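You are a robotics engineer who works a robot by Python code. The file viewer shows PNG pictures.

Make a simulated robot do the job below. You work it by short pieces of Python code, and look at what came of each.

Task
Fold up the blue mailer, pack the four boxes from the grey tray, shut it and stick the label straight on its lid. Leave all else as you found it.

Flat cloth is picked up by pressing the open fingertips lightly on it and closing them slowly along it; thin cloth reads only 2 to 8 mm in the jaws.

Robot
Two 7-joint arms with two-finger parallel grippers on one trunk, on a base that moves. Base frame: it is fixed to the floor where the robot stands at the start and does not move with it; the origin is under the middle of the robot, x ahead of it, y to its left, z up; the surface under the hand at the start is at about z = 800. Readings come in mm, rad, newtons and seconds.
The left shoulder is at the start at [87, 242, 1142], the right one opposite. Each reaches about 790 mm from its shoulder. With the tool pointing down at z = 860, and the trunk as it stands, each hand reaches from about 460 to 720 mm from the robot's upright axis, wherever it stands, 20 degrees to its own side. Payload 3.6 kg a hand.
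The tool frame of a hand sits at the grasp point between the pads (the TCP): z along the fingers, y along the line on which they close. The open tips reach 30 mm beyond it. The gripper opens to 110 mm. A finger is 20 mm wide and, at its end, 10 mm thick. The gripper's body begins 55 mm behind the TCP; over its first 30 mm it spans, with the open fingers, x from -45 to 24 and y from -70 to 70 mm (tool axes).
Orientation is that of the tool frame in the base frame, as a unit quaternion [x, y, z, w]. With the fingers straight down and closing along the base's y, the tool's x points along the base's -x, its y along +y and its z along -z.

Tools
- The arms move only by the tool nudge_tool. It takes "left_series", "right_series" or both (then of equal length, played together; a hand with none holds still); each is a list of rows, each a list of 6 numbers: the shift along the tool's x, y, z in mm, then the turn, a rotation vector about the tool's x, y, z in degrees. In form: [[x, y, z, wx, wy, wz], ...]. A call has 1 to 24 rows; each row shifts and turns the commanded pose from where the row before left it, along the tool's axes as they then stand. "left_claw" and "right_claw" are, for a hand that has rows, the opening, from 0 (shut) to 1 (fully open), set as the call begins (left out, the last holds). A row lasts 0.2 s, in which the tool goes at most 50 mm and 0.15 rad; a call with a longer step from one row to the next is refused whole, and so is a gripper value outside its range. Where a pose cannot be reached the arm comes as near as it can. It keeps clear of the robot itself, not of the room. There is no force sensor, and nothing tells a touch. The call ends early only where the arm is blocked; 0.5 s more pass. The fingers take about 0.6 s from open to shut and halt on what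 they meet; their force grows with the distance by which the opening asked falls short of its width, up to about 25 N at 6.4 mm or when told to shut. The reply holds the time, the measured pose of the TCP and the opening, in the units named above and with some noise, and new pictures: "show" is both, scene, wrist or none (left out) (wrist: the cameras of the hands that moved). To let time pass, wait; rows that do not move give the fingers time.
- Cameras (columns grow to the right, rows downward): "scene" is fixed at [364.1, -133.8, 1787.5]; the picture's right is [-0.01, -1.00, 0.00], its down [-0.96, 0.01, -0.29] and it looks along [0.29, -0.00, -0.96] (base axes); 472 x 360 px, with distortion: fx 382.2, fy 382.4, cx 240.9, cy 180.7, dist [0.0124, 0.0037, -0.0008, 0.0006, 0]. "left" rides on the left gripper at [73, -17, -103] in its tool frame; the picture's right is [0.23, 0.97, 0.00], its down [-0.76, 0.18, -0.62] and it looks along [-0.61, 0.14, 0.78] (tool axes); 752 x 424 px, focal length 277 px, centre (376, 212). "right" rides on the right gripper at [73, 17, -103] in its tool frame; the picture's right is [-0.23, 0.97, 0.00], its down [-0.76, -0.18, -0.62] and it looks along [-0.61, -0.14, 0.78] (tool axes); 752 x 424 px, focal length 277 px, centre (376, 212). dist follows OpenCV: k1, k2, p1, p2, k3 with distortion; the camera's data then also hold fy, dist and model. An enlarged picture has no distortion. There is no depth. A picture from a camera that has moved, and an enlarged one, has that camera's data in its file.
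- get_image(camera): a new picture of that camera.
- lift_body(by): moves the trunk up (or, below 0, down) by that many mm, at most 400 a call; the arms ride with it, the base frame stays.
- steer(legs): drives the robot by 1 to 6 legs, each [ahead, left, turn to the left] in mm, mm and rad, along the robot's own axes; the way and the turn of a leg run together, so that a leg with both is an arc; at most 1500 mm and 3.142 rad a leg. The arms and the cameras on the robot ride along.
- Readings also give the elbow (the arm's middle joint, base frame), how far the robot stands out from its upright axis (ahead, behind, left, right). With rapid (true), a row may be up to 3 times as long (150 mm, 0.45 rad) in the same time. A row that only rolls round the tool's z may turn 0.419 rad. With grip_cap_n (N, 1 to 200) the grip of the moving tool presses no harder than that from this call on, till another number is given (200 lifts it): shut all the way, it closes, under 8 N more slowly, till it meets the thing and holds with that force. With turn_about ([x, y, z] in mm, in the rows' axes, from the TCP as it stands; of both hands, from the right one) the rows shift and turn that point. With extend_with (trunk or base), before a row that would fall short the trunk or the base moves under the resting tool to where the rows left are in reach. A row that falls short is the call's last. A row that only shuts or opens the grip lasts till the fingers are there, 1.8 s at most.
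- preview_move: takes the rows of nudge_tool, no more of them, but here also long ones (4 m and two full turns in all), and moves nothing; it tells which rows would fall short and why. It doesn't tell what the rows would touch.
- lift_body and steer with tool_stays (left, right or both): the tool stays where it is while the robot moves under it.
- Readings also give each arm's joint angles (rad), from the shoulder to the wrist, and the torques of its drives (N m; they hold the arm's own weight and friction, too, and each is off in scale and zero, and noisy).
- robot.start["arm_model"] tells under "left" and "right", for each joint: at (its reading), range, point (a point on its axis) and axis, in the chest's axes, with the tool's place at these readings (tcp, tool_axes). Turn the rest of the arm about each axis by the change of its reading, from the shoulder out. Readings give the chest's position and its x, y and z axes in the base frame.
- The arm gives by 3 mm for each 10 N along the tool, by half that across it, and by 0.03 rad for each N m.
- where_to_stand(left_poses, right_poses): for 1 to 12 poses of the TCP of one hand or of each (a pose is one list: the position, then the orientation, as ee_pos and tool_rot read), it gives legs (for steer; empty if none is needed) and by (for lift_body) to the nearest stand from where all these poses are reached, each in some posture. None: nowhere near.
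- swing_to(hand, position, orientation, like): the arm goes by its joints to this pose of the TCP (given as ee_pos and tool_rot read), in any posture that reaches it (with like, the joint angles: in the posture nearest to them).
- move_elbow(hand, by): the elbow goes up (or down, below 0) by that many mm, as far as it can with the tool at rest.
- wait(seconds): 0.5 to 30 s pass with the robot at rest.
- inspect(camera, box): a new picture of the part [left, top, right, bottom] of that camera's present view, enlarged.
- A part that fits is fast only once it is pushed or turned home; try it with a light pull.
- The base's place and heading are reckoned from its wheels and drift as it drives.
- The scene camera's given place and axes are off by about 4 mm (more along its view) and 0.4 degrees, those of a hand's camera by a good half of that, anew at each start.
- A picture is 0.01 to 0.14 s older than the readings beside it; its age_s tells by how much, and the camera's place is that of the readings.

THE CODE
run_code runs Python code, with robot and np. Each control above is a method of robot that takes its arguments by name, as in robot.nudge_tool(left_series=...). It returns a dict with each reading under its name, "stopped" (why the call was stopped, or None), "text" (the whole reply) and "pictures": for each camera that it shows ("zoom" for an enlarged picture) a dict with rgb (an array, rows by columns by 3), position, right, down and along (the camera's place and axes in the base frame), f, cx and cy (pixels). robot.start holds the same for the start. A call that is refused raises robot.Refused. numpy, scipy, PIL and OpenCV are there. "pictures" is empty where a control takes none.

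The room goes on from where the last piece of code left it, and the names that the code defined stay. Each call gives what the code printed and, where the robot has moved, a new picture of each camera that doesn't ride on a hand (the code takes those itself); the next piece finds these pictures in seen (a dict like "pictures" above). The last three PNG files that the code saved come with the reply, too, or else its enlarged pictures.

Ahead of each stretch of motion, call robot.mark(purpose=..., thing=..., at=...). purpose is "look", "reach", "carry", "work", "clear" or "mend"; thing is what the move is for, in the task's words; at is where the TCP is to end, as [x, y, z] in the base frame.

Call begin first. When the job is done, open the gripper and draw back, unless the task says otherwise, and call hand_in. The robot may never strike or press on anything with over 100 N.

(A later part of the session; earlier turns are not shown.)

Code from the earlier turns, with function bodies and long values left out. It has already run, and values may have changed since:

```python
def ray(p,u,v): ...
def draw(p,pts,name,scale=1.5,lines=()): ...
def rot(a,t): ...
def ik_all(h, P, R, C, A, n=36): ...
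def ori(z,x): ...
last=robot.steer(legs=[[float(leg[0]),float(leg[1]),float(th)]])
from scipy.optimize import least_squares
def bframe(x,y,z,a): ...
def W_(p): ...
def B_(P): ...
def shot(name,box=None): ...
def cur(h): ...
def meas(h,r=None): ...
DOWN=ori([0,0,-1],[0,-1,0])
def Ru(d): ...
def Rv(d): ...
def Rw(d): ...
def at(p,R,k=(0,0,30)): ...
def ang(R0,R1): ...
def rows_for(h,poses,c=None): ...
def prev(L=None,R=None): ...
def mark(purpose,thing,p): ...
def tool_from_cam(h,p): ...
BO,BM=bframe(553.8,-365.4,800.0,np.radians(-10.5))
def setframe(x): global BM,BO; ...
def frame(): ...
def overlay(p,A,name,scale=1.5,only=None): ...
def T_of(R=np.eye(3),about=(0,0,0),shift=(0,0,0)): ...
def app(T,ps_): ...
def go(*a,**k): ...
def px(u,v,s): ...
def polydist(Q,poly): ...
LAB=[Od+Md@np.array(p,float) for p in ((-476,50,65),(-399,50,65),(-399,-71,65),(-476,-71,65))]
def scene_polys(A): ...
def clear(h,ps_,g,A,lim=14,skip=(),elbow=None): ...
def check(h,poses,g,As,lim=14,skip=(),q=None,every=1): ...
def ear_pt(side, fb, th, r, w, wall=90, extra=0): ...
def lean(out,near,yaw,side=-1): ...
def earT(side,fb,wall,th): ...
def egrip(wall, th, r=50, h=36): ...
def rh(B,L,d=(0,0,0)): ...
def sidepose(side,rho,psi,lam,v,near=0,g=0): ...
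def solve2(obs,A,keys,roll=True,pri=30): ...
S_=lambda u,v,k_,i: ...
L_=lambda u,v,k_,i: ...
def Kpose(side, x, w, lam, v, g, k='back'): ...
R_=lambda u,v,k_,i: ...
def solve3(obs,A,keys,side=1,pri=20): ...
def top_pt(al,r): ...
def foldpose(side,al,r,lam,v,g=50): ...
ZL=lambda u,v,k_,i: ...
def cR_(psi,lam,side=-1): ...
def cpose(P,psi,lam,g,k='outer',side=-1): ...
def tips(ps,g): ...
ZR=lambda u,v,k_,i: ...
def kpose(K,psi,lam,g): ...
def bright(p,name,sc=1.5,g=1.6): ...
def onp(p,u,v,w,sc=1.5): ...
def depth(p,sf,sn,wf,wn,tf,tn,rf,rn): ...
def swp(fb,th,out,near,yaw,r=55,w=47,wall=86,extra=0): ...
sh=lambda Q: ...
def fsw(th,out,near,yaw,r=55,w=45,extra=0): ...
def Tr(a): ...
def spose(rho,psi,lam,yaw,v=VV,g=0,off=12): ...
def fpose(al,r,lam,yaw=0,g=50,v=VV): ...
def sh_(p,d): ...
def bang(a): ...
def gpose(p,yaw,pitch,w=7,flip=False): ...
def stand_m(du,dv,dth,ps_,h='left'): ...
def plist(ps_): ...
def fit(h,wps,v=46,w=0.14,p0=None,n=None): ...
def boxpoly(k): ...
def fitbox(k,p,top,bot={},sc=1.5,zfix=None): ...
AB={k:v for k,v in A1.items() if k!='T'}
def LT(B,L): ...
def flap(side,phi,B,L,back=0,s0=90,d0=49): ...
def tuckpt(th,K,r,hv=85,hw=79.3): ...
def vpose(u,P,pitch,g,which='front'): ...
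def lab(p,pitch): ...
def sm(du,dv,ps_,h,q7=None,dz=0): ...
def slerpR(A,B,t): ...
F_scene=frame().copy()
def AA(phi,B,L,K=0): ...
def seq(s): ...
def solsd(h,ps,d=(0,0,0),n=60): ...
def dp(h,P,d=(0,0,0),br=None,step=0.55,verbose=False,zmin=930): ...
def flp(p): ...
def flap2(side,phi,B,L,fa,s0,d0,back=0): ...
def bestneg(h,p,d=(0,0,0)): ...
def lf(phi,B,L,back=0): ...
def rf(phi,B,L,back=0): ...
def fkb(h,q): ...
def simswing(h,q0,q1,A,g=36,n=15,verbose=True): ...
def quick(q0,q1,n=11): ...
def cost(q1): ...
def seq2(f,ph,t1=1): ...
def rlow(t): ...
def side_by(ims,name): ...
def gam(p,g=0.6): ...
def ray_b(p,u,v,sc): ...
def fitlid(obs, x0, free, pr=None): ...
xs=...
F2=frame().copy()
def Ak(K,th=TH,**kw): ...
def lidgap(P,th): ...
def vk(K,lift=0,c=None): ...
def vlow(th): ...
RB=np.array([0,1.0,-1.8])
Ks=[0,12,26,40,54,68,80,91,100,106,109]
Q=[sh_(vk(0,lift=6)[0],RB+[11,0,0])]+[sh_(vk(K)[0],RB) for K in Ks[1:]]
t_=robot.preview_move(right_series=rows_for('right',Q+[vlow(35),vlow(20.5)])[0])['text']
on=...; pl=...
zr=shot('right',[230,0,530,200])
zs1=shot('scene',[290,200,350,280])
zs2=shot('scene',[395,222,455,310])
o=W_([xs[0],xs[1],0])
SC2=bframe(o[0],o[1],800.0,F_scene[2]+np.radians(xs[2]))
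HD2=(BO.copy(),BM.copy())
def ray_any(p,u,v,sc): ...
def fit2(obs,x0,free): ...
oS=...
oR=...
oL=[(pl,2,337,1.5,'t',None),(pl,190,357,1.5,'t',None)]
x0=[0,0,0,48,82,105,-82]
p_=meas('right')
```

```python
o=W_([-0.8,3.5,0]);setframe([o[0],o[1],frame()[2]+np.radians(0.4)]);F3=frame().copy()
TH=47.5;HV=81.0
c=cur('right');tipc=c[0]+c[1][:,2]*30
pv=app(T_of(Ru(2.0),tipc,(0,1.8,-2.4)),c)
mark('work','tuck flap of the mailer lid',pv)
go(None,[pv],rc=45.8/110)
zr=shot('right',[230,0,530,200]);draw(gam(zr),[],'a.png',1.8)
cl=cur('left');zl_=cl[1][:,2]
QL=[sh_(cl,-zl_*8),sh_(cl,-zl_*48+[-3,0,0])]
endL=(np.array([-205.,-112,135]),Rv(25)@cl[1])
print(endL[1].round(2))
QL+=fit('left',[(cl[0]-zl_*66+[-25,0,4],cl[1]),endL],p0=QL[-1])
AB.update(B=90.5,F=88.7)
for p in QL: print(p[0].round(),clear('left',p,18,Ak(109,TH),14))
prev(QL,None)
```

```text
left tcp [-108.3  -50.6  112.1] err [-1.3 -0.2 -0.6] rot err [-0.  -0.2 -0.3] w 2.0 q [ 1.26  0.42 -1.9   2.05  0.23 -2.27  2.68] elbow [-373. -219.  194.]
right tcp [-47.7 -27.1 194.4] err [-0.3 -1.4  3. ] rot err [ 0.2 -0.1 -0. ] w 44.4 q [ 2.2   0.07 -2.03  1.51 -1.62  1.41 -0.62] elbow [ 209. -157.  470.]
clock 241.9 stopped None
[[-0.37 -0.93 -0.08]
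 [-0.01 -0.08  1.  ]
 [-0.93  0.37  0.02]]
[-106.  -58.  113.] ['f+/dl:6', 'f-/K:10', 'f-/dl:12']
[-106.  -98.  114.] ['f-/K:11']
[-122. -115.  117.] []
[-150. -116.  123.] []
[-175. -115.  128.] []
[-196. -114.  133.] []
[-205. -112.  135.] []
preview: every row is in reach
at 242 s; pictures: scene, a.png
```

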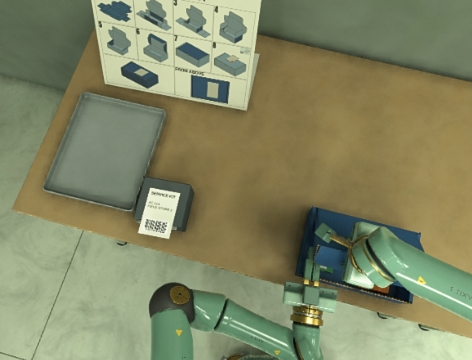

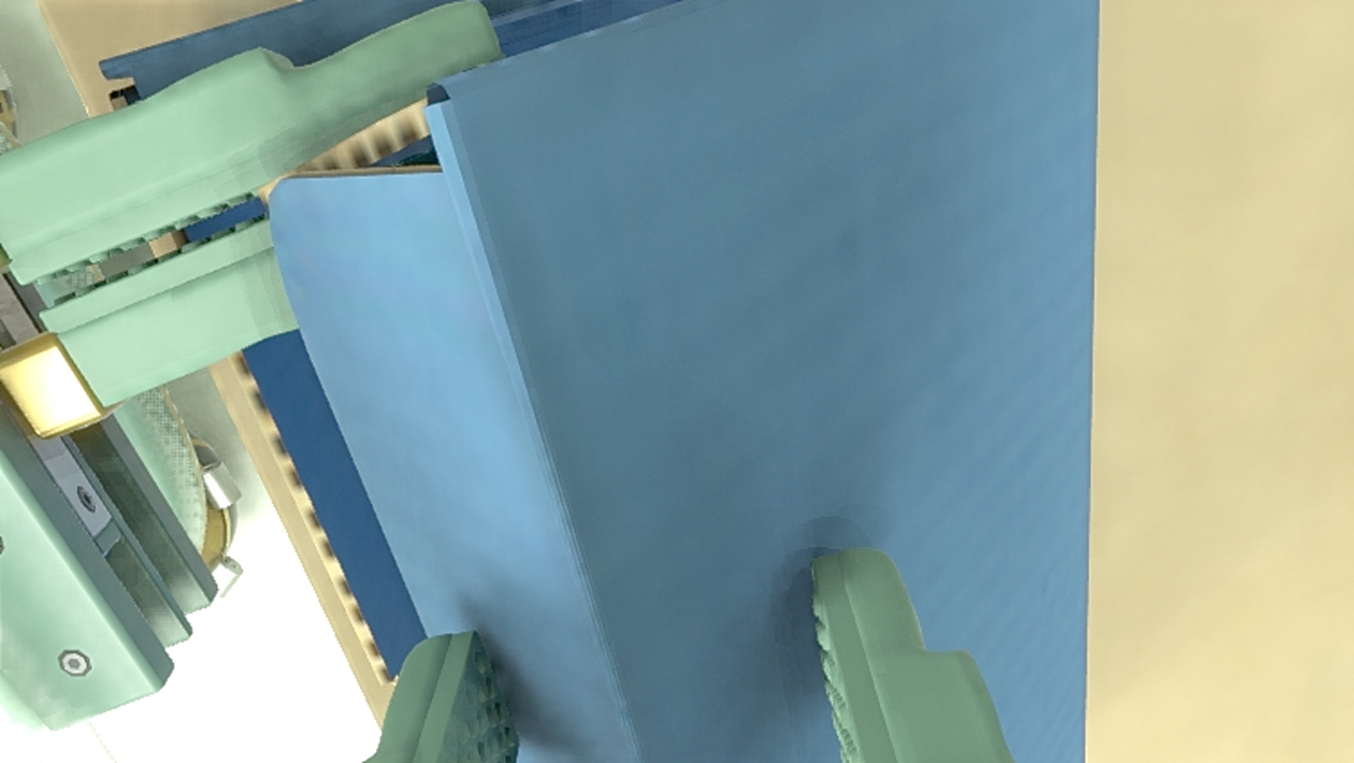

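```python
LB=np.array([B_(p) for p in LAB]);print(LB.round(1))
nm=(LB[2]+LB[3])/2;ax_=(LB[0]+LB[1])/2-nm;ax_/=np.linalg.norm(ax_);ly=np.degrees(np.arctan2(-ax_[0],ax_[1]));print(nm,ly)
def labR(yaw,pitch,cs=-1): return Rw(yaw)@ori([0,np.cos(np.radians(pitch)),-np.sin(np.radians(pitch))],[cs,0,0])
for du in (0,-100,-150,-200,-250):
  for ry in (0,-15,-30):
    pick=at(nm+ax_*14,labR(ly+ry,0));pre=sh_(pick,-pick[1][:,2]*50);place=at([0,-46,100],Ru(0)@labR(ry,9))
    mid=[(pre[0]*(1-t)+place[0]*t+[0,0,50*np.sin(np.pi*t)**.5],slerpR(pre[1],place[1],t)) for t in np.linspace(0,1,14)[1:-1]]
    r1=dp('left',[place]+mid[::-1]+[pre,pick],(du,0,0),br=-1,zmin=900)
    t1=[t for t in solsd('left',pick,(du,0,0)) if t[0][5]<0 and t[2][2]>930 and t[0][1]<1.57];t1=max(t1,key=lambda t:t[1]) if t1 else None
    t2=[t for t in solsd('left',place,(du,0,0)) if t[0][5]<0 and t[2][2]>930 and t[0][1]<1.57];t2=max(t2,key=lambda t:t[1]) if t2 else None
    print(du,ry,r1,None if t1 is None else t1[0].round(1),None if t2 is None else t2[0].round(1))
```

```text
[[-534.2   29.    65. ]
 [-457.4   35.2   65. ]
 [-447.6  -85.4   65. ]
 [-524.4  -91.6   65. ]]
[-485.9915  -88.4749   65.    ] 4.6484055003842935
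0 0 0.04 [-0.4  0.8  0.2  1.9 -1.6 -0.3  1. ] [ 1.   0.2 -1.6  1.9  0.1 -2.1  0.7]
0 -15 0.06 [-0.3  1.4 -0.3  1.8 -1.6 -0.9  1.7] [ 1.1  0.3 -1.7  2.1 -0.1 -1.7  0.5]
0 -30 0.13 [ 0.4  1.5 -1.1  1.5 -1.9 -1.1  2.2] [ 0.9  0.5 -1.5  2.1 -0.2 -1.1  0.1]
-100 0 0.07 [-0.3  0.8 -0.2  2.1 -1.1 -0.7  0.5] [ 1.  -0.2 -1.7  1.6  0.2 -2.1  0.7]
-100 -15 0.06 [-0.4  0.8  0.   2.  -2.  -0.2  1.3] [ 1.1  0.  -1.7  1.8  0.  -1.8  0.5]
-100 -30 0.11 [-0.3  1.2 -0.2  1.9 -2.2 -0.6  1.9] [ 1.1  0.2 -1.6  1.9 -0.1 -1.3  0.3]
-150 0 0.08 [-0.2  0.9 -0.4  2.2 -1.  -0.9  0.4] [ 1.  -0.3 -1.6  1.4  0.  -2.   0.6]
-150 -15 0.07 [-0.3  0.8 -0.2  2.1 -1.4 -0.4  0.7] [ 1.  -0.1 -1.7  1.6 -0.  -1.7  0.5]
-150 -30 0.11 [-0.2  1.1 -0.2  2.  -2.2 -0.4  1.7] [ 1.   0.  -1.6  1.7 -0.1 -1.3  0.2]
-200 0 ('fail', 0) [ 0.1  0.9 -0.8  2.2 -0.8 -1.2  0.5] None
-200 -15 0.09 [-0.2  0.9 -0.4  2.2 -1.2 -0.6  0.5] [ 1.  -0.3 -1.6  1.4 -0.1 -1.7  0.4]
-200 -30 0.12 [-0.2  0.9 -0.3  2.1 -2.1 -0.3  1.4] [ 1.  -0.1 -1.6  1.6 -0.2 -1.3  0.2]
-250 0 ('fail', 0) [ 0.5  0.9 -1.3  2.2 -0.6 -1.6  0.6] None
-250 -15 ('fail', 0) [ 0.1  0.9 -0.8  2.2 -1.  -0.9  0.5] None
-250 -30 0.11 [-0.1  0.9 -0.4  2.1 -1.6 -0.3  0.8] [ 1.  -0.3 -1.6  1.3 -0.2 -1.3  0.2]
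at 242 s; pictures: none, as the robot has not moved
```

```python
def solsd(h,ps,d=(0,0,0),n=60):
    yaw=d[3] if len(d)>3 else 0;Rz=rot([0,0,1],np.radians(yaw));b=np.array([*last['robot x, y, heading'][:2],0])
    C=b+Rz@(np.array(last['chest position'])-b)+BM@np.array(d[:3],float)
    return ik_all(h,W_(ps[0]),BM@ps[1],C,Rz@np.array(last['chest axes']).T,n)
print('heading in box frame',np.degrees(last['robot x, y, heading'][2]-frame()[2]))
def bq(h,p,d,br):
    S=[t for t in solsd(h,p,d) if t[0][5]*br>0 and t[2][2]>930 and t[0][1]<1.57];return max(S,key=lambda t:t[1]) if S else None
prs=at([0,35,82],Ru(0)@Rw(-90)@DOWN)
for d in [(-100,-100,0,0),(-150,-100,0,0),(-150,-70,0,-15),(-200,-80,0,-15),(-250,-60,0,-25),(-300,-60,0,-25),(-100,-100,0,10)]:
  for ry in (0,-15):
    pick=at(nm+ax_*14,labR(ly+ry,0));pre=sh_(pick,-pick[1][:,2]*40);place=at([0,-46,100],labR(ry,9))
    mid=[(pre[0]*(1-t)+place[0]*t+np.array([0,50,70])*np.sin(np.pi*t)**.7,slerpR(pre[1],place[1],t)) for t in np.linspace(0,1,14)[1:-1]]
    r1=dp('left',[place]+mid[::-1]+[pre,pick],d,br=-1,zmin=900);t1=bq('left',pick,d,-1);t2=bq('left',place,d,-1);t3=bq('right',prs,d,1)
    print(d,ry,r1,*[None if t is None else t[0].round(1) for t in (t1,t2)],None if t3 is None else round(t3[1],2))
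```

```text
heading in box frame 2.774658038741639
(-100, -100, 0, 0) 0 0.22 [ 0.2  0.9 -0.5  1.9 -0.9 -0.7  0.5] [ 1.1 -0.2 -1.6  1.3  0.1 -1.7  0.6] 0.48
(-100, -100, 0, 0) -15 0.4 [ 0.1  0.9 -0.3  1.8 -1.7 -0.3  1. ] [ 1.2  0.  -1.6  1.5 -0.  -1.4  0.4] 0.48
(-150, -100, 0, 0) 0 0.03 [ 0.3  0.9 -0.7  1.9 -0.8 -0.9  0.5] [ 1.1 -0.4 -1.6  1.   0.  -1.7  0.6] 0.63
(-150, -100, 0, 0) -15 0.24 [ 0.2  0.9 -0.5  1.8 -1.2 -0.4  0.6] [ 1.1 -0.2 -1.6  1.3 -0.1 -1.4  0.4] 0.63
(-150, -70, 0, -15) 0 0.17 [-0.4  0.8 -0.   2.1 -1.  -0.8  0.5] [ 1.2 -0.  -1.6  1.5  0.3 -2.2  0.8] None
(-150, -70, 0, -15) -15 0.17 [-0.5  0.6  0.2  2.  -1.8 -0.2  1. ] [ 1.1  0.2 -1.6  1.7  0.1 -1.8  0.6] None
(-200, -80, 0, -15) 0 0.2 [-0.2  0.8 -0.3  2.1 -0.9 -1.   0.5] [ 1.1 -0.2 -1.5  1.2  0.2 -2.   0.7] None
(-200, -80, 0, -15) -15 0.2 [-0.4  0.8  0.   2.1 -1.2 -0.5  0.6] [ 1.2 -0.  -1.6  1.5  0.1 -1.7  0.6] None
(-250, -60, 0, -25) 0 0.1 [-0.5  0.7 -0.1  2.3 -0.9 -1.2  0.5] [ 1.2 -0.2 -1.5  1.2  0.4 -2.2  0.9] None
(-250, -60, 0, -25) -15 0.07 [-0.6  0.5  0.2  2.2 -1.4 -0.4  0.5] [ 1.2  0.  -1.6  1.5  0.2 -2.   0.7] None
(-300, -60, 0, -25) 0 0.04 [-0.1  0.9 -0.6  2.3 -0.7 -1.6  0.7] [ 1.2 -0.4 -1.6  0.9  0.3 -2.   0.8] None
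(-300, -60, 0, -25) -15 0.1 [-0.5  0.7 -0.1  2.3 -1.1 -0.8  0.5] [ 1.2 -0.1 -1.6  1.2  0.2 -1.8  0.7] None
(-100, -100, 0, 10) 0 ('fail', 0) [ 0.6  0.8 -1.   1.7 -0.8 -0.7  0.5] None 0.83
(-100, -100, 0, 10) -15 0.19 [ 0.6  0.8 -0.8  1.6 -1.5 -0.3  1. ] [ 1.1 -0.2 -1.6  1.3 -0.2 -1.2  0.3] 0.83
at 242 s; pictures: none, as the robot has not moved
```

```python
endL=(np.array([-215.,-108,135]),Rv(35)@cl[1])
QL=[sh_(cl,-zl_*6),sh_(cl,-zl_*48+[-3,0,0])]
QL+=fit('left',[(cl[0]-zl_*66+[-25,0,4],cl[1]),endL],p0=QL[-1])
for p in QL: print(p[0].round(),clear('left',p,18,Ak(109,TH),14))
t_=robot.preview_move(left_series=rows_for('left',QL)[0])['text'];print(t_)
if 'every row' in t_:
    mark('clear','left dust flap of the mailer lid',endL)
    go(QL,None,lc=18/110)
    zr=shot('right',[230,0,530,200]);zs1=shot('scene',[290,200,350,280]);zs2=shot('scene',[395,222,455,310])
    draw(gam(zr),[],'a.png',1.8)
    draw(gam(zs1),[],'b.png',2.2);draw(gam(zs2),[],'c.png',2.2)
```

```text
[-106.  -56.  113.] ['f+/dl:6', 'f-/K:10', 'f-/dl:12']
[-106.  -98.  114.] ['f-/K:11']
[-123. -115.  117.] []
[-150. -116.  123.] []
[-175. -115.  128.] []
[-195. -114.  132.] []
[-210. -110.  134.] []
[-215. -108.  135.] []
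every row is in reach
left tcp [-214.2 -107.4  134.5] err [ 0.8  0.6 -0.5] rot err [ 0.1 -0.2 -0.1] w 18.5 q [ 1.3   0.8  -2.07  2.37  0.02 -2.28  2.13] elbow [-474. -270.  226.]
right tcp [-46.6 -27.9 193.1] err [ 0.8 -2.3  1.7] rot err [ 0.2 -0.1  0.2] w 46.6 q [ 2.2   0.08 -2.03  1.51 -1.62  1.4  -0.62] elbow [ 208. -158.  466.]
clock 244.5 stopped None
at 245 s; pictures: scene, a.png, b.png, c.png
```

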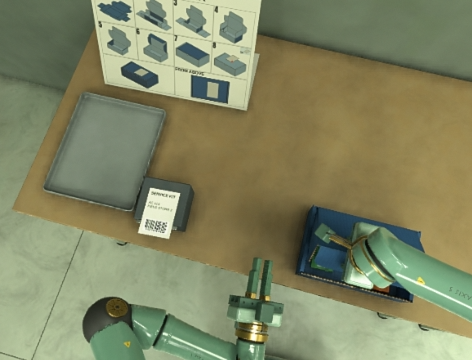

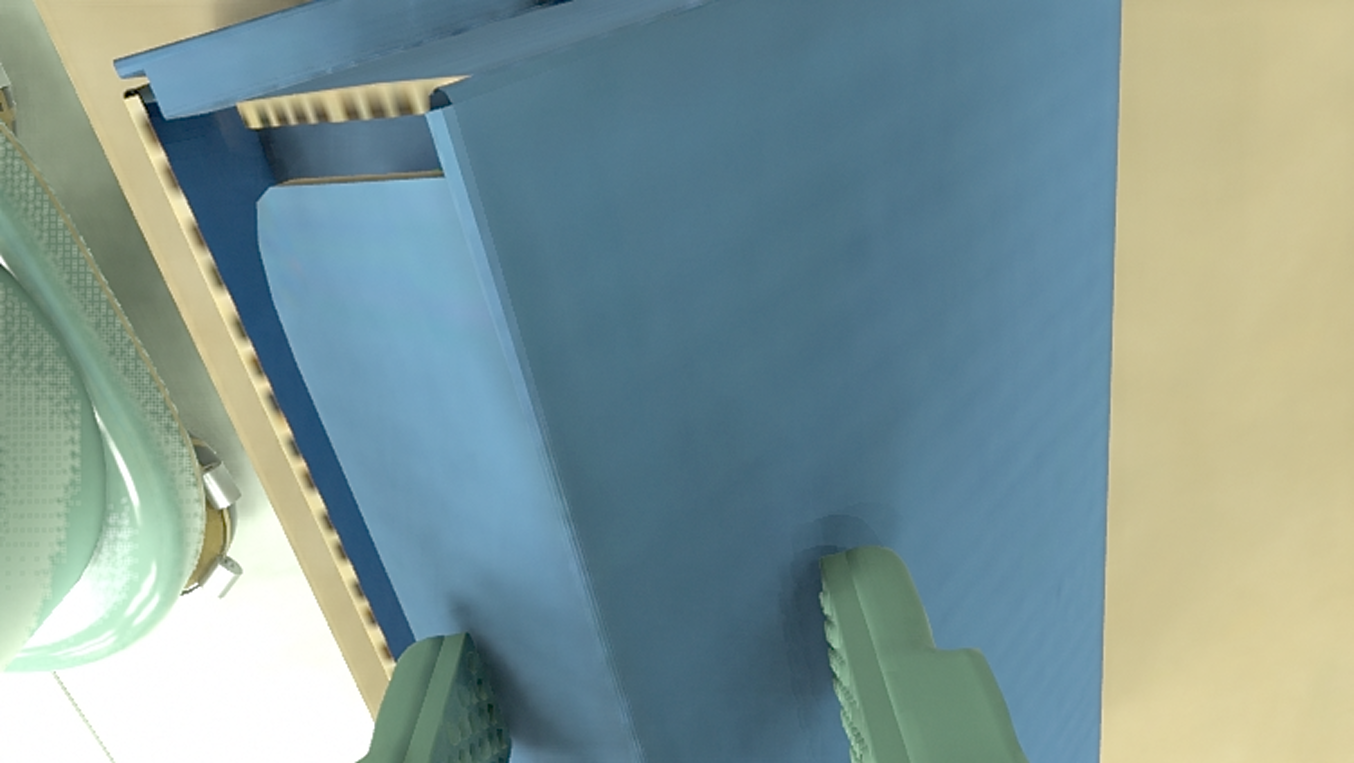

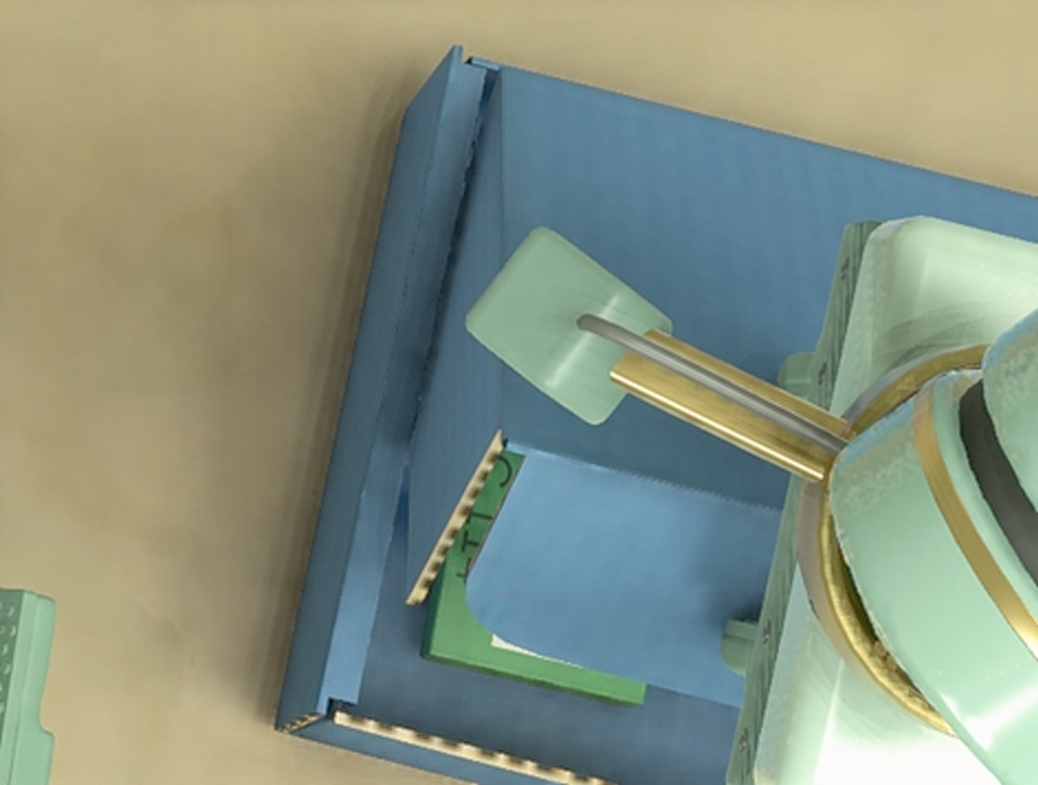

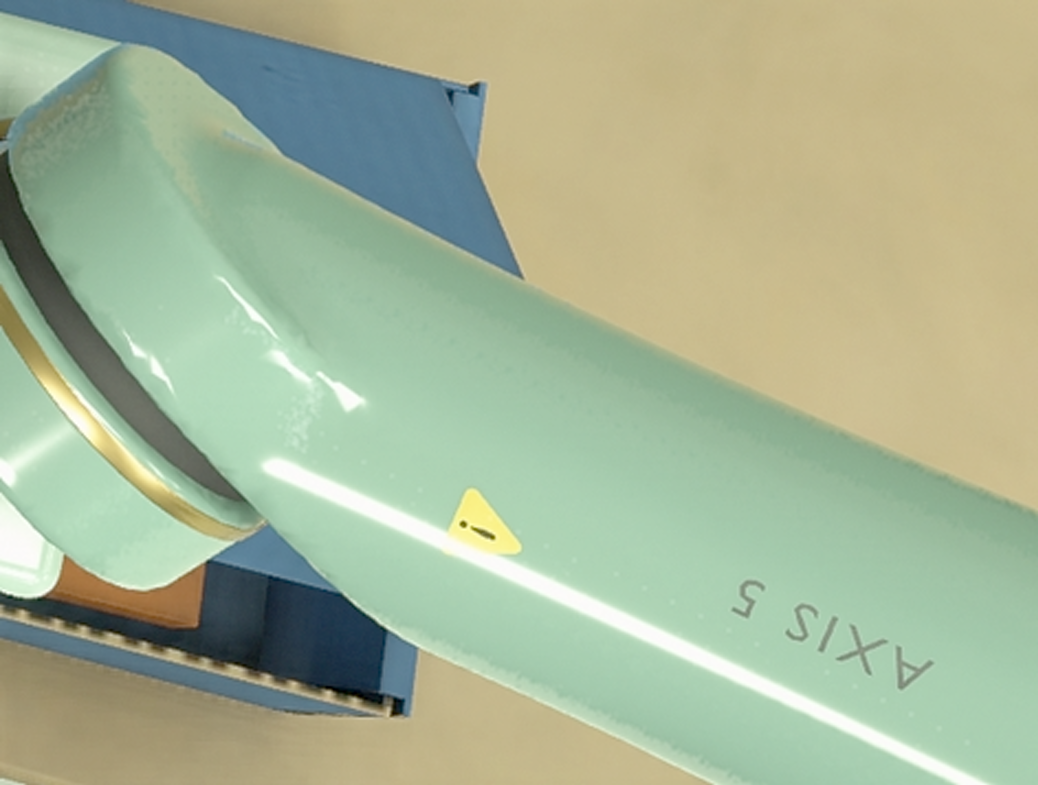

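```python
oS=[(zs1,458,48,2.2,'p',(-128.5,83.3,80.5)),(zs1,469,60,2.2,'h',-125.5),(zs1,506,444,2.2,'c',-118),(zs1,325,711,2.2,'p',(-128.5,-83.3,80.5)),(zs2,484,85,2.2,'p',(128.5,83.3,80.5)),(zs2,470,91,2.2,'h',125.5),(zs2,409,712,2.2,'p',(128.5,-83.3,80.5)),
    (zs1,530,650,2.2,'to',None),(zs1,735,705,2.2,'to',None),(zs2,210,563,2.2,'to',None),(zs2,330,591,2.2,'to',None),(zs2,100,640,2.2,'f',None),(zs2,370,705,2.2,'f',None),(zs1,540,769,2.2,'f',None),(zs1,350,719,2.2,'f',None)]
oR=[(zr,442,100,1.8,'c',-118),(zr,300,375,1.8,'to',None),(zr,414,640,1.8,'to',None),(zr,1121,10,1.8,'ho',None),(zr,1100,750,1.8,'ho',None),(zr,118,66,1.8,'p',(-128.5,-83.3,80.5)),(zr,133,97,1.8,'f',-125.5),(zr,392,665,1.8,'f',None)]
x0=[0,0,0,46,82,108,-82]
fit2(oS,x0,[0,1,2,3,4,5,6]);fit2(oR,x0,[0,1,2,3,5,6]);x=fit2(oS+oR,x0,[0,1,2,3,4,5,6])
print(tips(meas('right'),46.6), tips(tool_from_cam('right',shot('right')),46.6))
du,dv,yw,th,hv,K,fv=x
for K_ in (K-3,K,K+3):
    for t in np.arange(40,15,-.1):
        P=tuckpt(t,K_,72,hv)
        if P[1]<79.5: print('K',round(K_,1),'enters at',round(t,1),'clear of wall',round(P[0]-(fv+1.5),1));break
```

```text
du,dv,yaw,theta,hv,K,fv [  0.67   1.3    0.32  46.25  80.15 110.38 -83.13] res [1.4 0.6 0.2 0.7 1.1 0.4 1.4 0.7 0.3 0.9 0.1 1.  0.5 0.2 0.3]
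du,dv,yaw,theta,hv,K,fv [  0.82   0.92  -0.11  46.15  82.   109.95 -81.66] res [0.3 0.2 0.2 1.1 0.1 1.4 0.7 0.5]
du,dv,yaw,theta,hv,K,fv [  0.6    1.58   0.18  46.13  80.46 110.35 -82.96] res [1.9 1.1 0.7 0.4 1.  0.4 1.6 0.  0.2 1.1 0.3 1.3 0.3 0.4 0.5 1.5 0.6 0.8 0.1 0.4 1.5 0.7 1.2]
[[-46.5, -0.6, 166.7], [-46.6, -46.7, 160.1]] [[-47.1, 0.0, 167.0], [-47.2, -46.1, 160.3]]
K 107.3 enters at 26.2 clear of wall 4.9
K 110.3 enters at 26.4 clear of wall 8.6
K 113.3 enters at 26.5 clear of wall 12.4
at 245 s; pictures: none, as the robot has not moved
```

```python
o=W_([0.7,1.3,0]);setframe([o[0],o[1],frame()[2]+np.radians(0.15)]);F4=frame().copy();HV=81.0;TH=46.1
c=cur('right');bias=meas('right')[0]-c[0];bias=np.array([0.3,-1.7,1.9])
def rl(th):
    p=app(T_of(Ru(TH-th),(0,HV,79.3)),sh_(c,bias));return sh_(p,-bias)
Q=[rl(t) for t in (44,39,33.5,28,23.5,20.5,19)]
print(tips(sh_(Q[-1],bias),46.6),clear('right',sh_(Q[-1],bias),46.6,Ak(110,19),14))
t_=robot.preview_move(right_series=rows_for('right',Q)[0])['text'];print(t_)
if 'every row' in t_:
    mark('work','lid of the mailer',Q[-1])
    go(None,Q)
    pr=shot('right');zr=shot('right',[230,0,530,200]);ps=shot('scene',[270,165,472,320])
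    draw(gam(zr),[],'a.png',1.8);draw(gam(ps),[],'b.png',2.4);overlay(gam(pr),Ak(110,19),'c.png',1.5,only=on)
```

```text
[[-47.6, -32.1, 119.8], [-48.0, -70.3, 93.0]] ['f+/L:2', 'f-/F:8', 'f-/K:0']
every row is in reach
left tcp [-214.8 -108.3  134.7] err [ 1.1  0.4 -0.3] rot err [ 0.1 -0.2 -0.1] w 18.5 q [ 1.3   0.8  -2.07  2.37  0.02 -2.28  2.12] elbow [-475. -270.  226.]
right tcp [-48.8 -67.4 130.5] err [-0.6 -0.7  1.5] rot err [ 0.4 -0.1 -0.2] w 46.4 q [ 2.26 -0.07 -2.22  1.94 -2.28  1.25  0.28] elbow [ 169. -165.  478.]
clock 246.5 stopped None
at 246 s; pictures: scene, a.png, b.png, c.png
```

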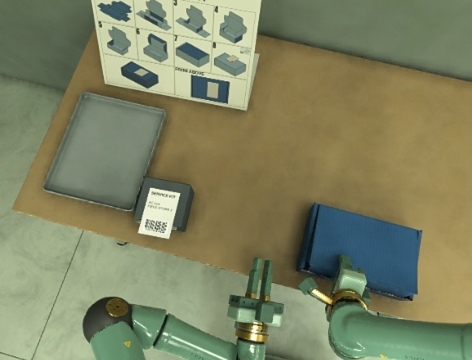

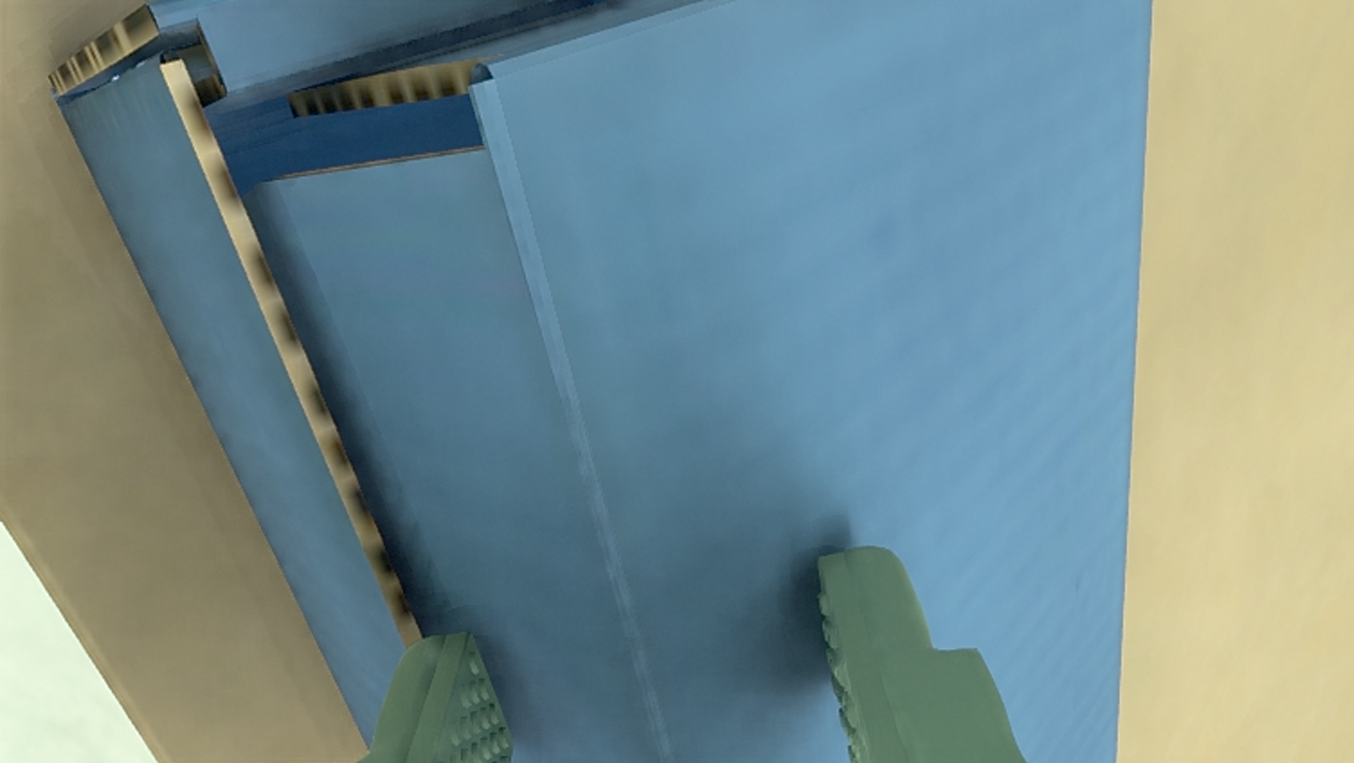

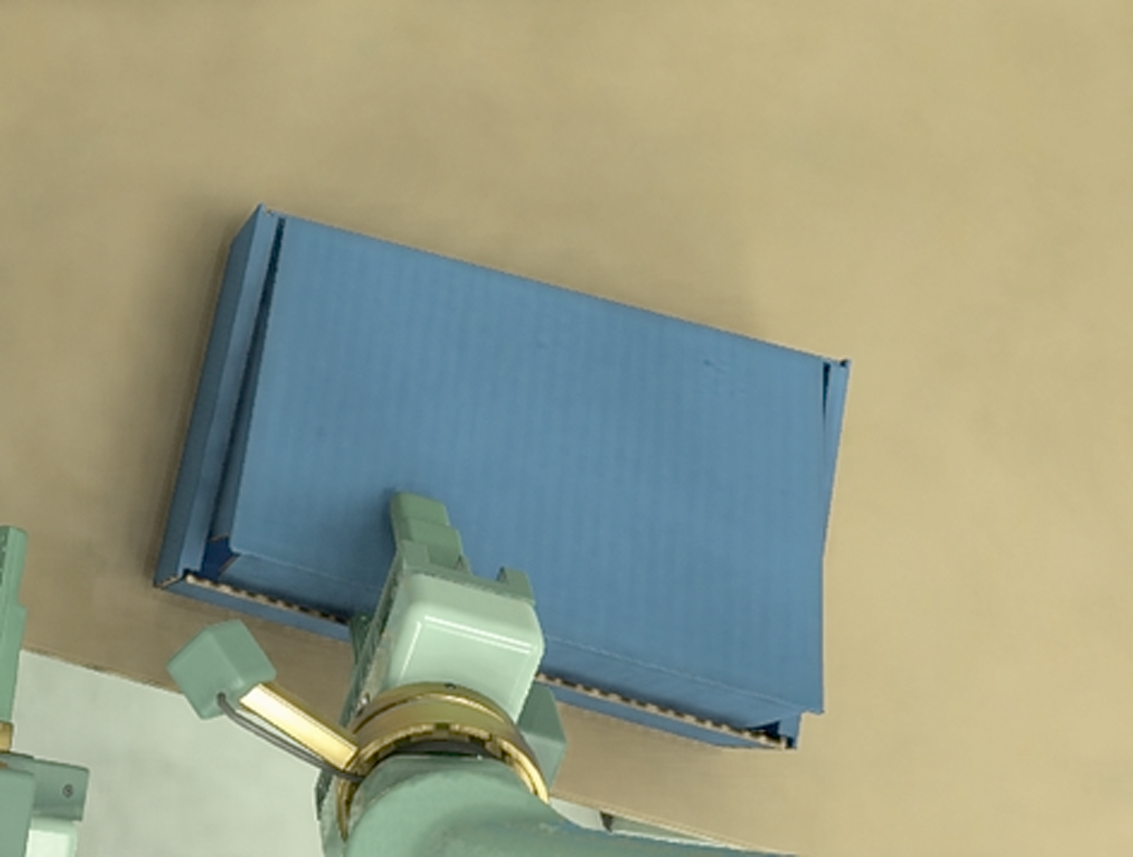

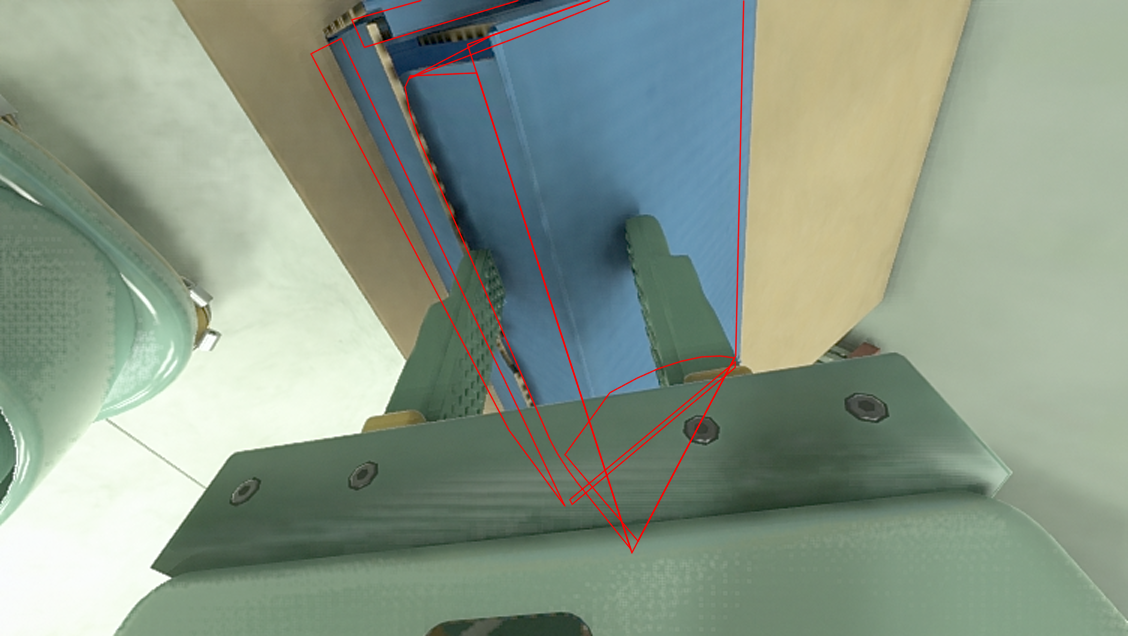

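```python
oS=[(ps,262,206,2.4,'p',(-128.5,83.3,80.5)),(ps,849,361,2.4,'p',(128.5,83.3,80.5)),(ps,271,212,2.4,'h',-125.5),(ps,841,364,2.4,'h',125.5),(ps,232,549,2.4,'c',-118),(ps,821,711,2.4,'c',118),(ps,796,746,2.4,'p',(128.5,-83.3,80.5)),(ps,182,574,2.4,'p',(-128.5,-83.3,80.5)),(ps,200,582,2.4,'f',None),(ps,780,741,2.4,'f',None)]
oR=[(zr,483,75,1.8,'c',-118),(zr,1151,10,1.8,'ho',None),(zr,1117,750,1.8,'ho',None),(zr,152,8,1.8,'p',(-128.5,-83.3,80.5)),(zr,173,62,1.8,'f',-125.5),(zr,410,635,1.8,'f',None)]
x0=[0,5,0,19,81,108,-82]
fit2(oS,x0,[0,1,2,3,4,6]);fit2(oR,x0,[0,1,2,3,6]);x=fit2(oS+oR,x0,[0,1,2,3,4,6])
print(tips(meas('right'),46.4), tips(tool_from_cam('right',shot('right')),46.4))
zs2=shot('scene',[385,255,435,315]);zs1=shot('scene',[290,235,340,290]);draw(gam(zs2),[],'a.png',2);draw(gam(zs1),[],'b.png',2)
```

```text
du,dv,yaw,theta,hv,K,fv [  0.98   5.85  -0.73  17.6   80.88 108.   -82.51] res [1.6 1.3 0.5 0.9 0.5 1.3 1.  1.3 0.5 0.5]
du,dv,yaw,theta,hv,K,fv [  0.18   6.47  -1.11  17.61  81.   108.   -83.05] res [0.5 0.3 0.1 1.1 0.5 0. ]
du,dv,yaw,theta,hv,K,fv [  0.6    6.1   -0.87  17.99  80.59 108.   -82.53] res [1.9 1.3 0.7 0.8 1.1 1.1 1.3 1.  1.  0.6 0.5 0.4 0.4 2.1 0.5 0. ]
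[[-48.4, -31.1, 119.6], [-48.9, -68.9, 92.6]] [[-47.9, -31.7, 118.2], [-48.5, -69.4, 91.3]]
at 246 s; pictures: a.png, b.png
```

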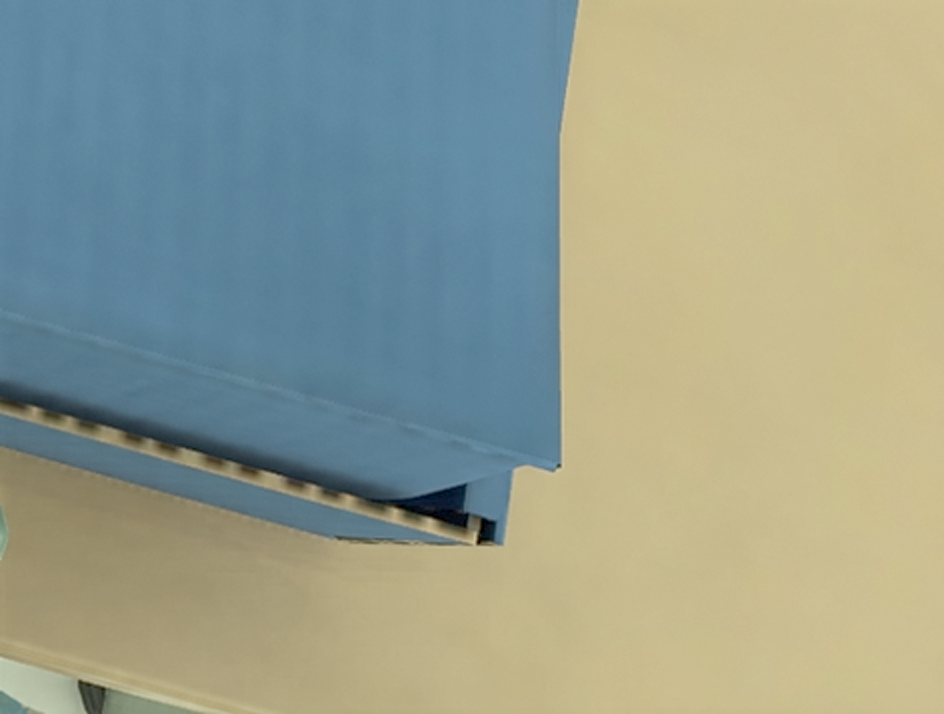

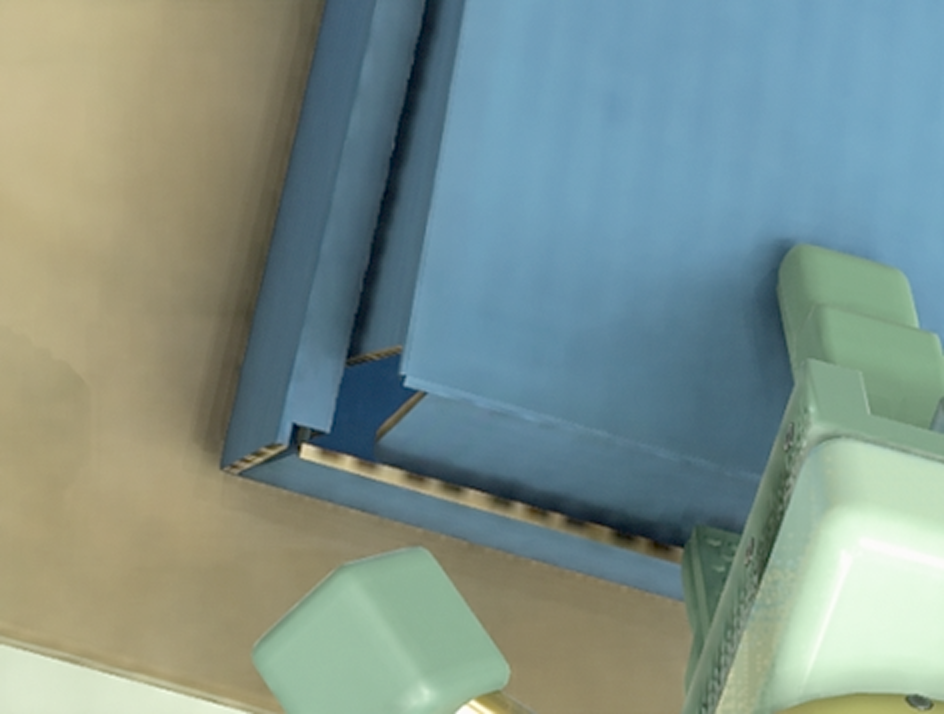

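```python
o=W_([0.5,6.2,0]);setframe([o[0],o[1],frame()[2]+np.radians(-0.9)]);F5=frame().copy();HV=80.7;TH=17.8
c=cur('right');G=46.4;bias=np.array([-0.3,-1.0,1.0]);cm=sh_(c,bias)
kb=np.array([0,G/2,30]);bt=cm[0]+cm[1]@kb
if bt[1]<(cm[0]+cm[1]@(kb*[1,-1,1]))[1]: kb[1]*=-1;bt=cm[0]+cm[1]@kb
al0=np.degrees(np.arctan2(cm[1][1,2],-cm[1][2,2]));print(bt,al0,lidgap(bt[1:],TH),np.linalg.norm(bt[1:]-[HV,79.3]))
def prs_(th,al):
    P=app(T_of(Ru(TH-th),(0,HV,79.3)),(bt,np.eye(3)))[0]
    P=P+[0,0,max(0,9*np.sin(np.radians(th-al)))]
    return sh_(at(P,Ru(al-al0)@cm[1],kb),-bias)
st=[(17.4,al0-4),(16.3,al0-12),(14.5,al0-20),(12,al0-28),(8.5,al0-36),(4.5,al0-43),(1,-11.5),(-1.5,-12),(-2.7,-12),(-2.7,-12)]
Q=[prs_(*s) for s in st]
for s,p in zip(st,Q): print(np.round(s,1),tips(sh_(p,bias),G),clear('right',sh_(p,bias),G,Ak(92+s[0]*.5,s[0]),9,('dl','dr')))
t_=robot.preview_move(right_series=rows_for('right',Q)[0])['text'];print(t_)
```

```text
[-48.1191 -38.4766 118.8235] 35.09719963302385 -0.3002780931222193 125.55938624331341
[17.4 31.1] [[-48.1, -38.7, 118.0], [-48.0, -78.5, 94.0]] ['f+/L:2', 'f-/K:2']
[16.3 23.1] [[-48.1, -39.5, 115.7], [-48.0, -82.2, 97.5]] ['f+/L:2', 'f-/K:6']
[14.5 15.1] [[-48.1, -40.6, 111.9], [-48.0, -85.4, 99.8]] ['f+/L:2', 'f-/K:8']
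[12.   7.1] [[-48.1, -41.9, 107.3], [-48.0, -87.9, 101.6]] ['f+/L:2']
[ 8.5 -0.9] [[-48.1, -43.3, 100.5], [-48.0, -89.7, 101.2]] ['f+/L:3']
[ 4.5 -7.9] [[-48.1, -44.4, 92.3], [-48.0, -90.3, 98.7]] ['f+/L:3']
[  1.  -11.5] [[-48.1, -44.8, 84.6], [-48.0, -90.3, 93.9]] ['f+/L:2']
[ -1.5 -12. ] [[-48.1, -44.8, 78.9], [-48.0, -90.2, 88.5]] ['f+/L:1']
[ -2.7 -12. ] [[-48.1, -44.8, 76.0], [-48.0, -90.2, 85.7]] ['f+/L:1', 'f-/F:9']
[ -2.7 -12. ] [[-48.1, -44.8, 76.0], [-48.0, -90.2, 85.7]] ['f+/L:1', 'f-/F:9']
every row is in reach
at 246 s; pictures: scene
```

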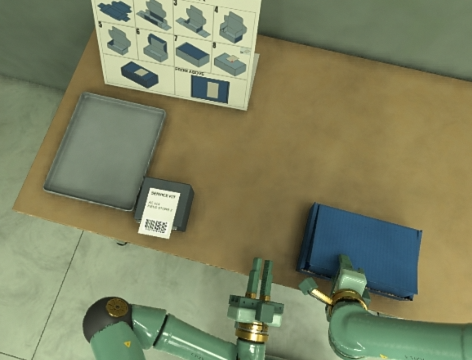

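```python
mark('work','lid of the mailer',Q[-1])
go(None,Q)
print(tips(meas('right'),46.4), tips(tool_from_cam('right',shot('right')),46.4))
pr=shot('right');zr=shot('right',[230,0,530,200]);ps=shot('scene',[270,165,472,320]);pl=shot('left')
draw(gam(pr),[],'a.png',1.5);draw(gam(ps),[],'b.png',2.4);draw(gam(pl),[],'c.png',1.5)
```

```text
left tcp [-213.8 -117.8  134.3] err [ 0.8  0.5 -0.7] rot err [ 0.  -0.1 -0.1] w 18.5 q [ 1.3   0.8  -2.07  2.37  0.02 -2.28  2.12] elbow [-471. -284.  226.]
right tcp [-45.9 -61.1 112.4] err [ 1.6 -0.8  3.2] rot err [ 0.6 -0.1 -0.1] w 44.8 q [ 1.98  0.04 -2.06  1.32 -1.44  1.48 -0.85] elbow [ 198. -141.  400.]
clock 248.5 stopped None
[[-46.1, -44.3, 78.4], [-46.1, -89.7, 87.6]] [[-47.4, -43.3, 77.6], [-47.3, -88.8, 86.8]]
at 249 s; pictures: scene, a.png, b.png, c.png
```

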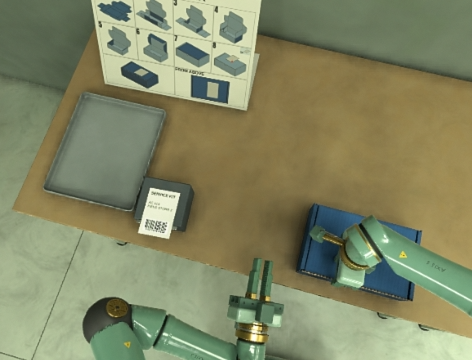

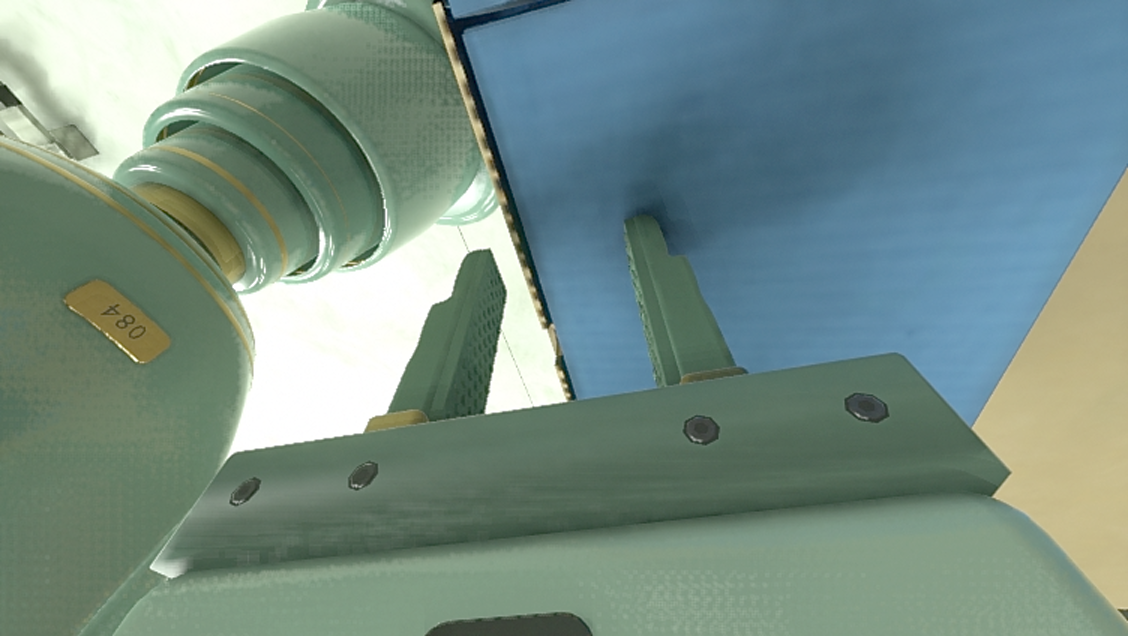

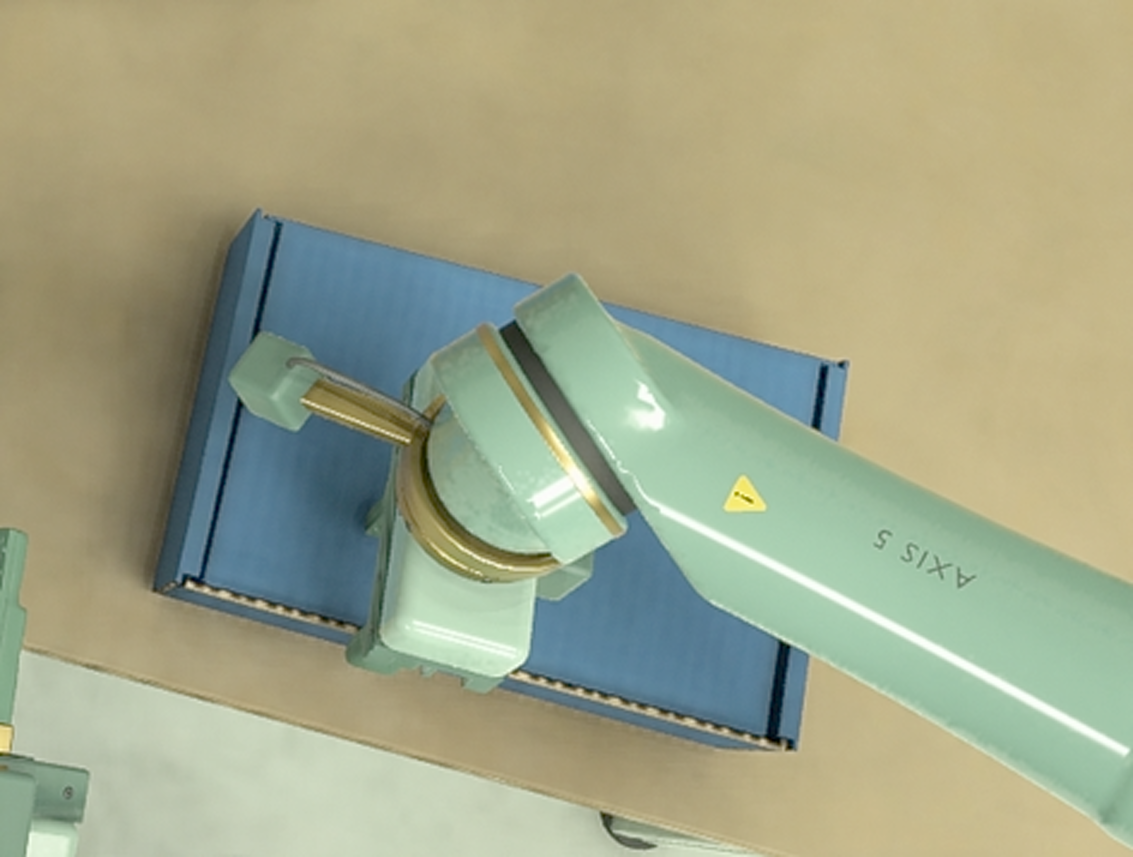

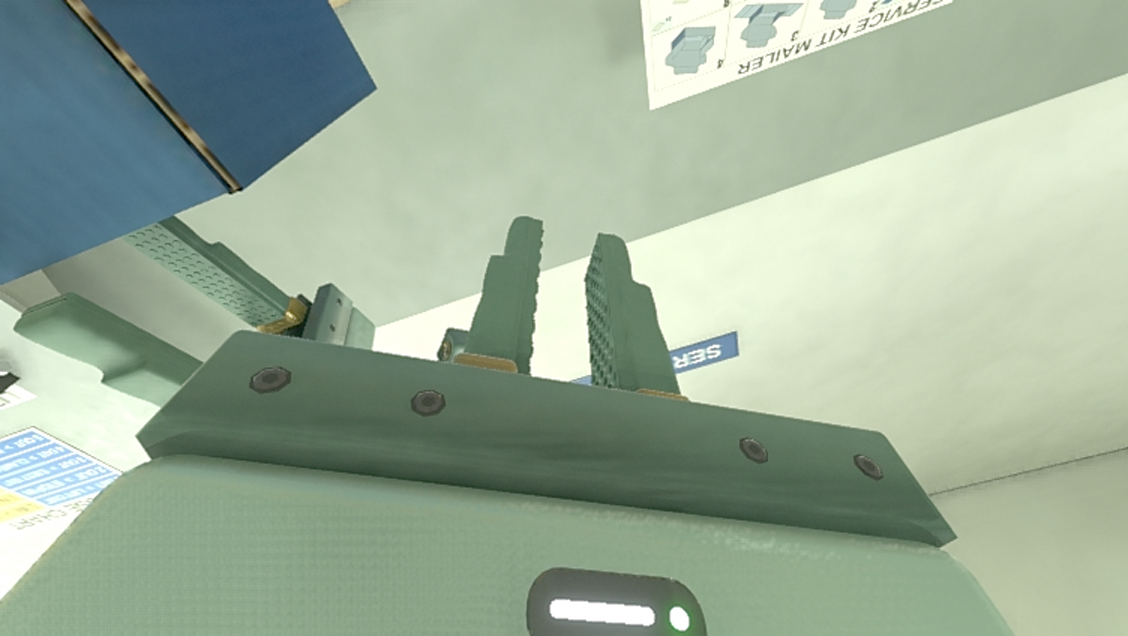

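```python
c=cur('right');wait_=(np.array([195.,25,215]),Rw(-90)@DOWN)
Q=[sh_(c,[0,0,8])]+fit('right',[sh_(c,[12,6,45]),(np.array([60.,-20,195]),slerpR(c[1],wait_[1],.6)),wait_],p0=sh_(c,[0,0,8]))
t_=robot.preview_move(right_series=rows_for('right',Q)[0])['text'];print(t_,len(Q))
if 'every row' in t_:
    mark('clear','lid of the mailer',wait_)
    go(None,Q)
    pr=shot('right');ps=shot('scene',[270,165,472,320]);pl=shot('left')
    draw(gam(pr),[],'a.png',1.5);draw(gam(ps),[],'b.png',2.4);draw(gam(pl),[],'c.png',1.5)
```

```text
every row is in reach 9
left tcp [-215.2 -116.4  133.6] err [-0.5  1.9 -1.4] rot err [ 0.1 -0.1  0. ] w 18.5 q [ 1.31  0.79 -2.08  2.37  0.03 -2.29  2.14] elbow [-467. -284.  230.]
right tcp [195.8  22.4 216.4] err [ 0.8 -2.6  1.4] rot err [ 0.  -0.2  0.1] w 45.7 q [ 2.3   0.6  -2.22  1.51 -1.55  1.55 -1.26] elbow [ 369. -199.  467.]
clock 250.8 stopped None
at 251 s; pictures: scene, a.png, b.png, c.png
```

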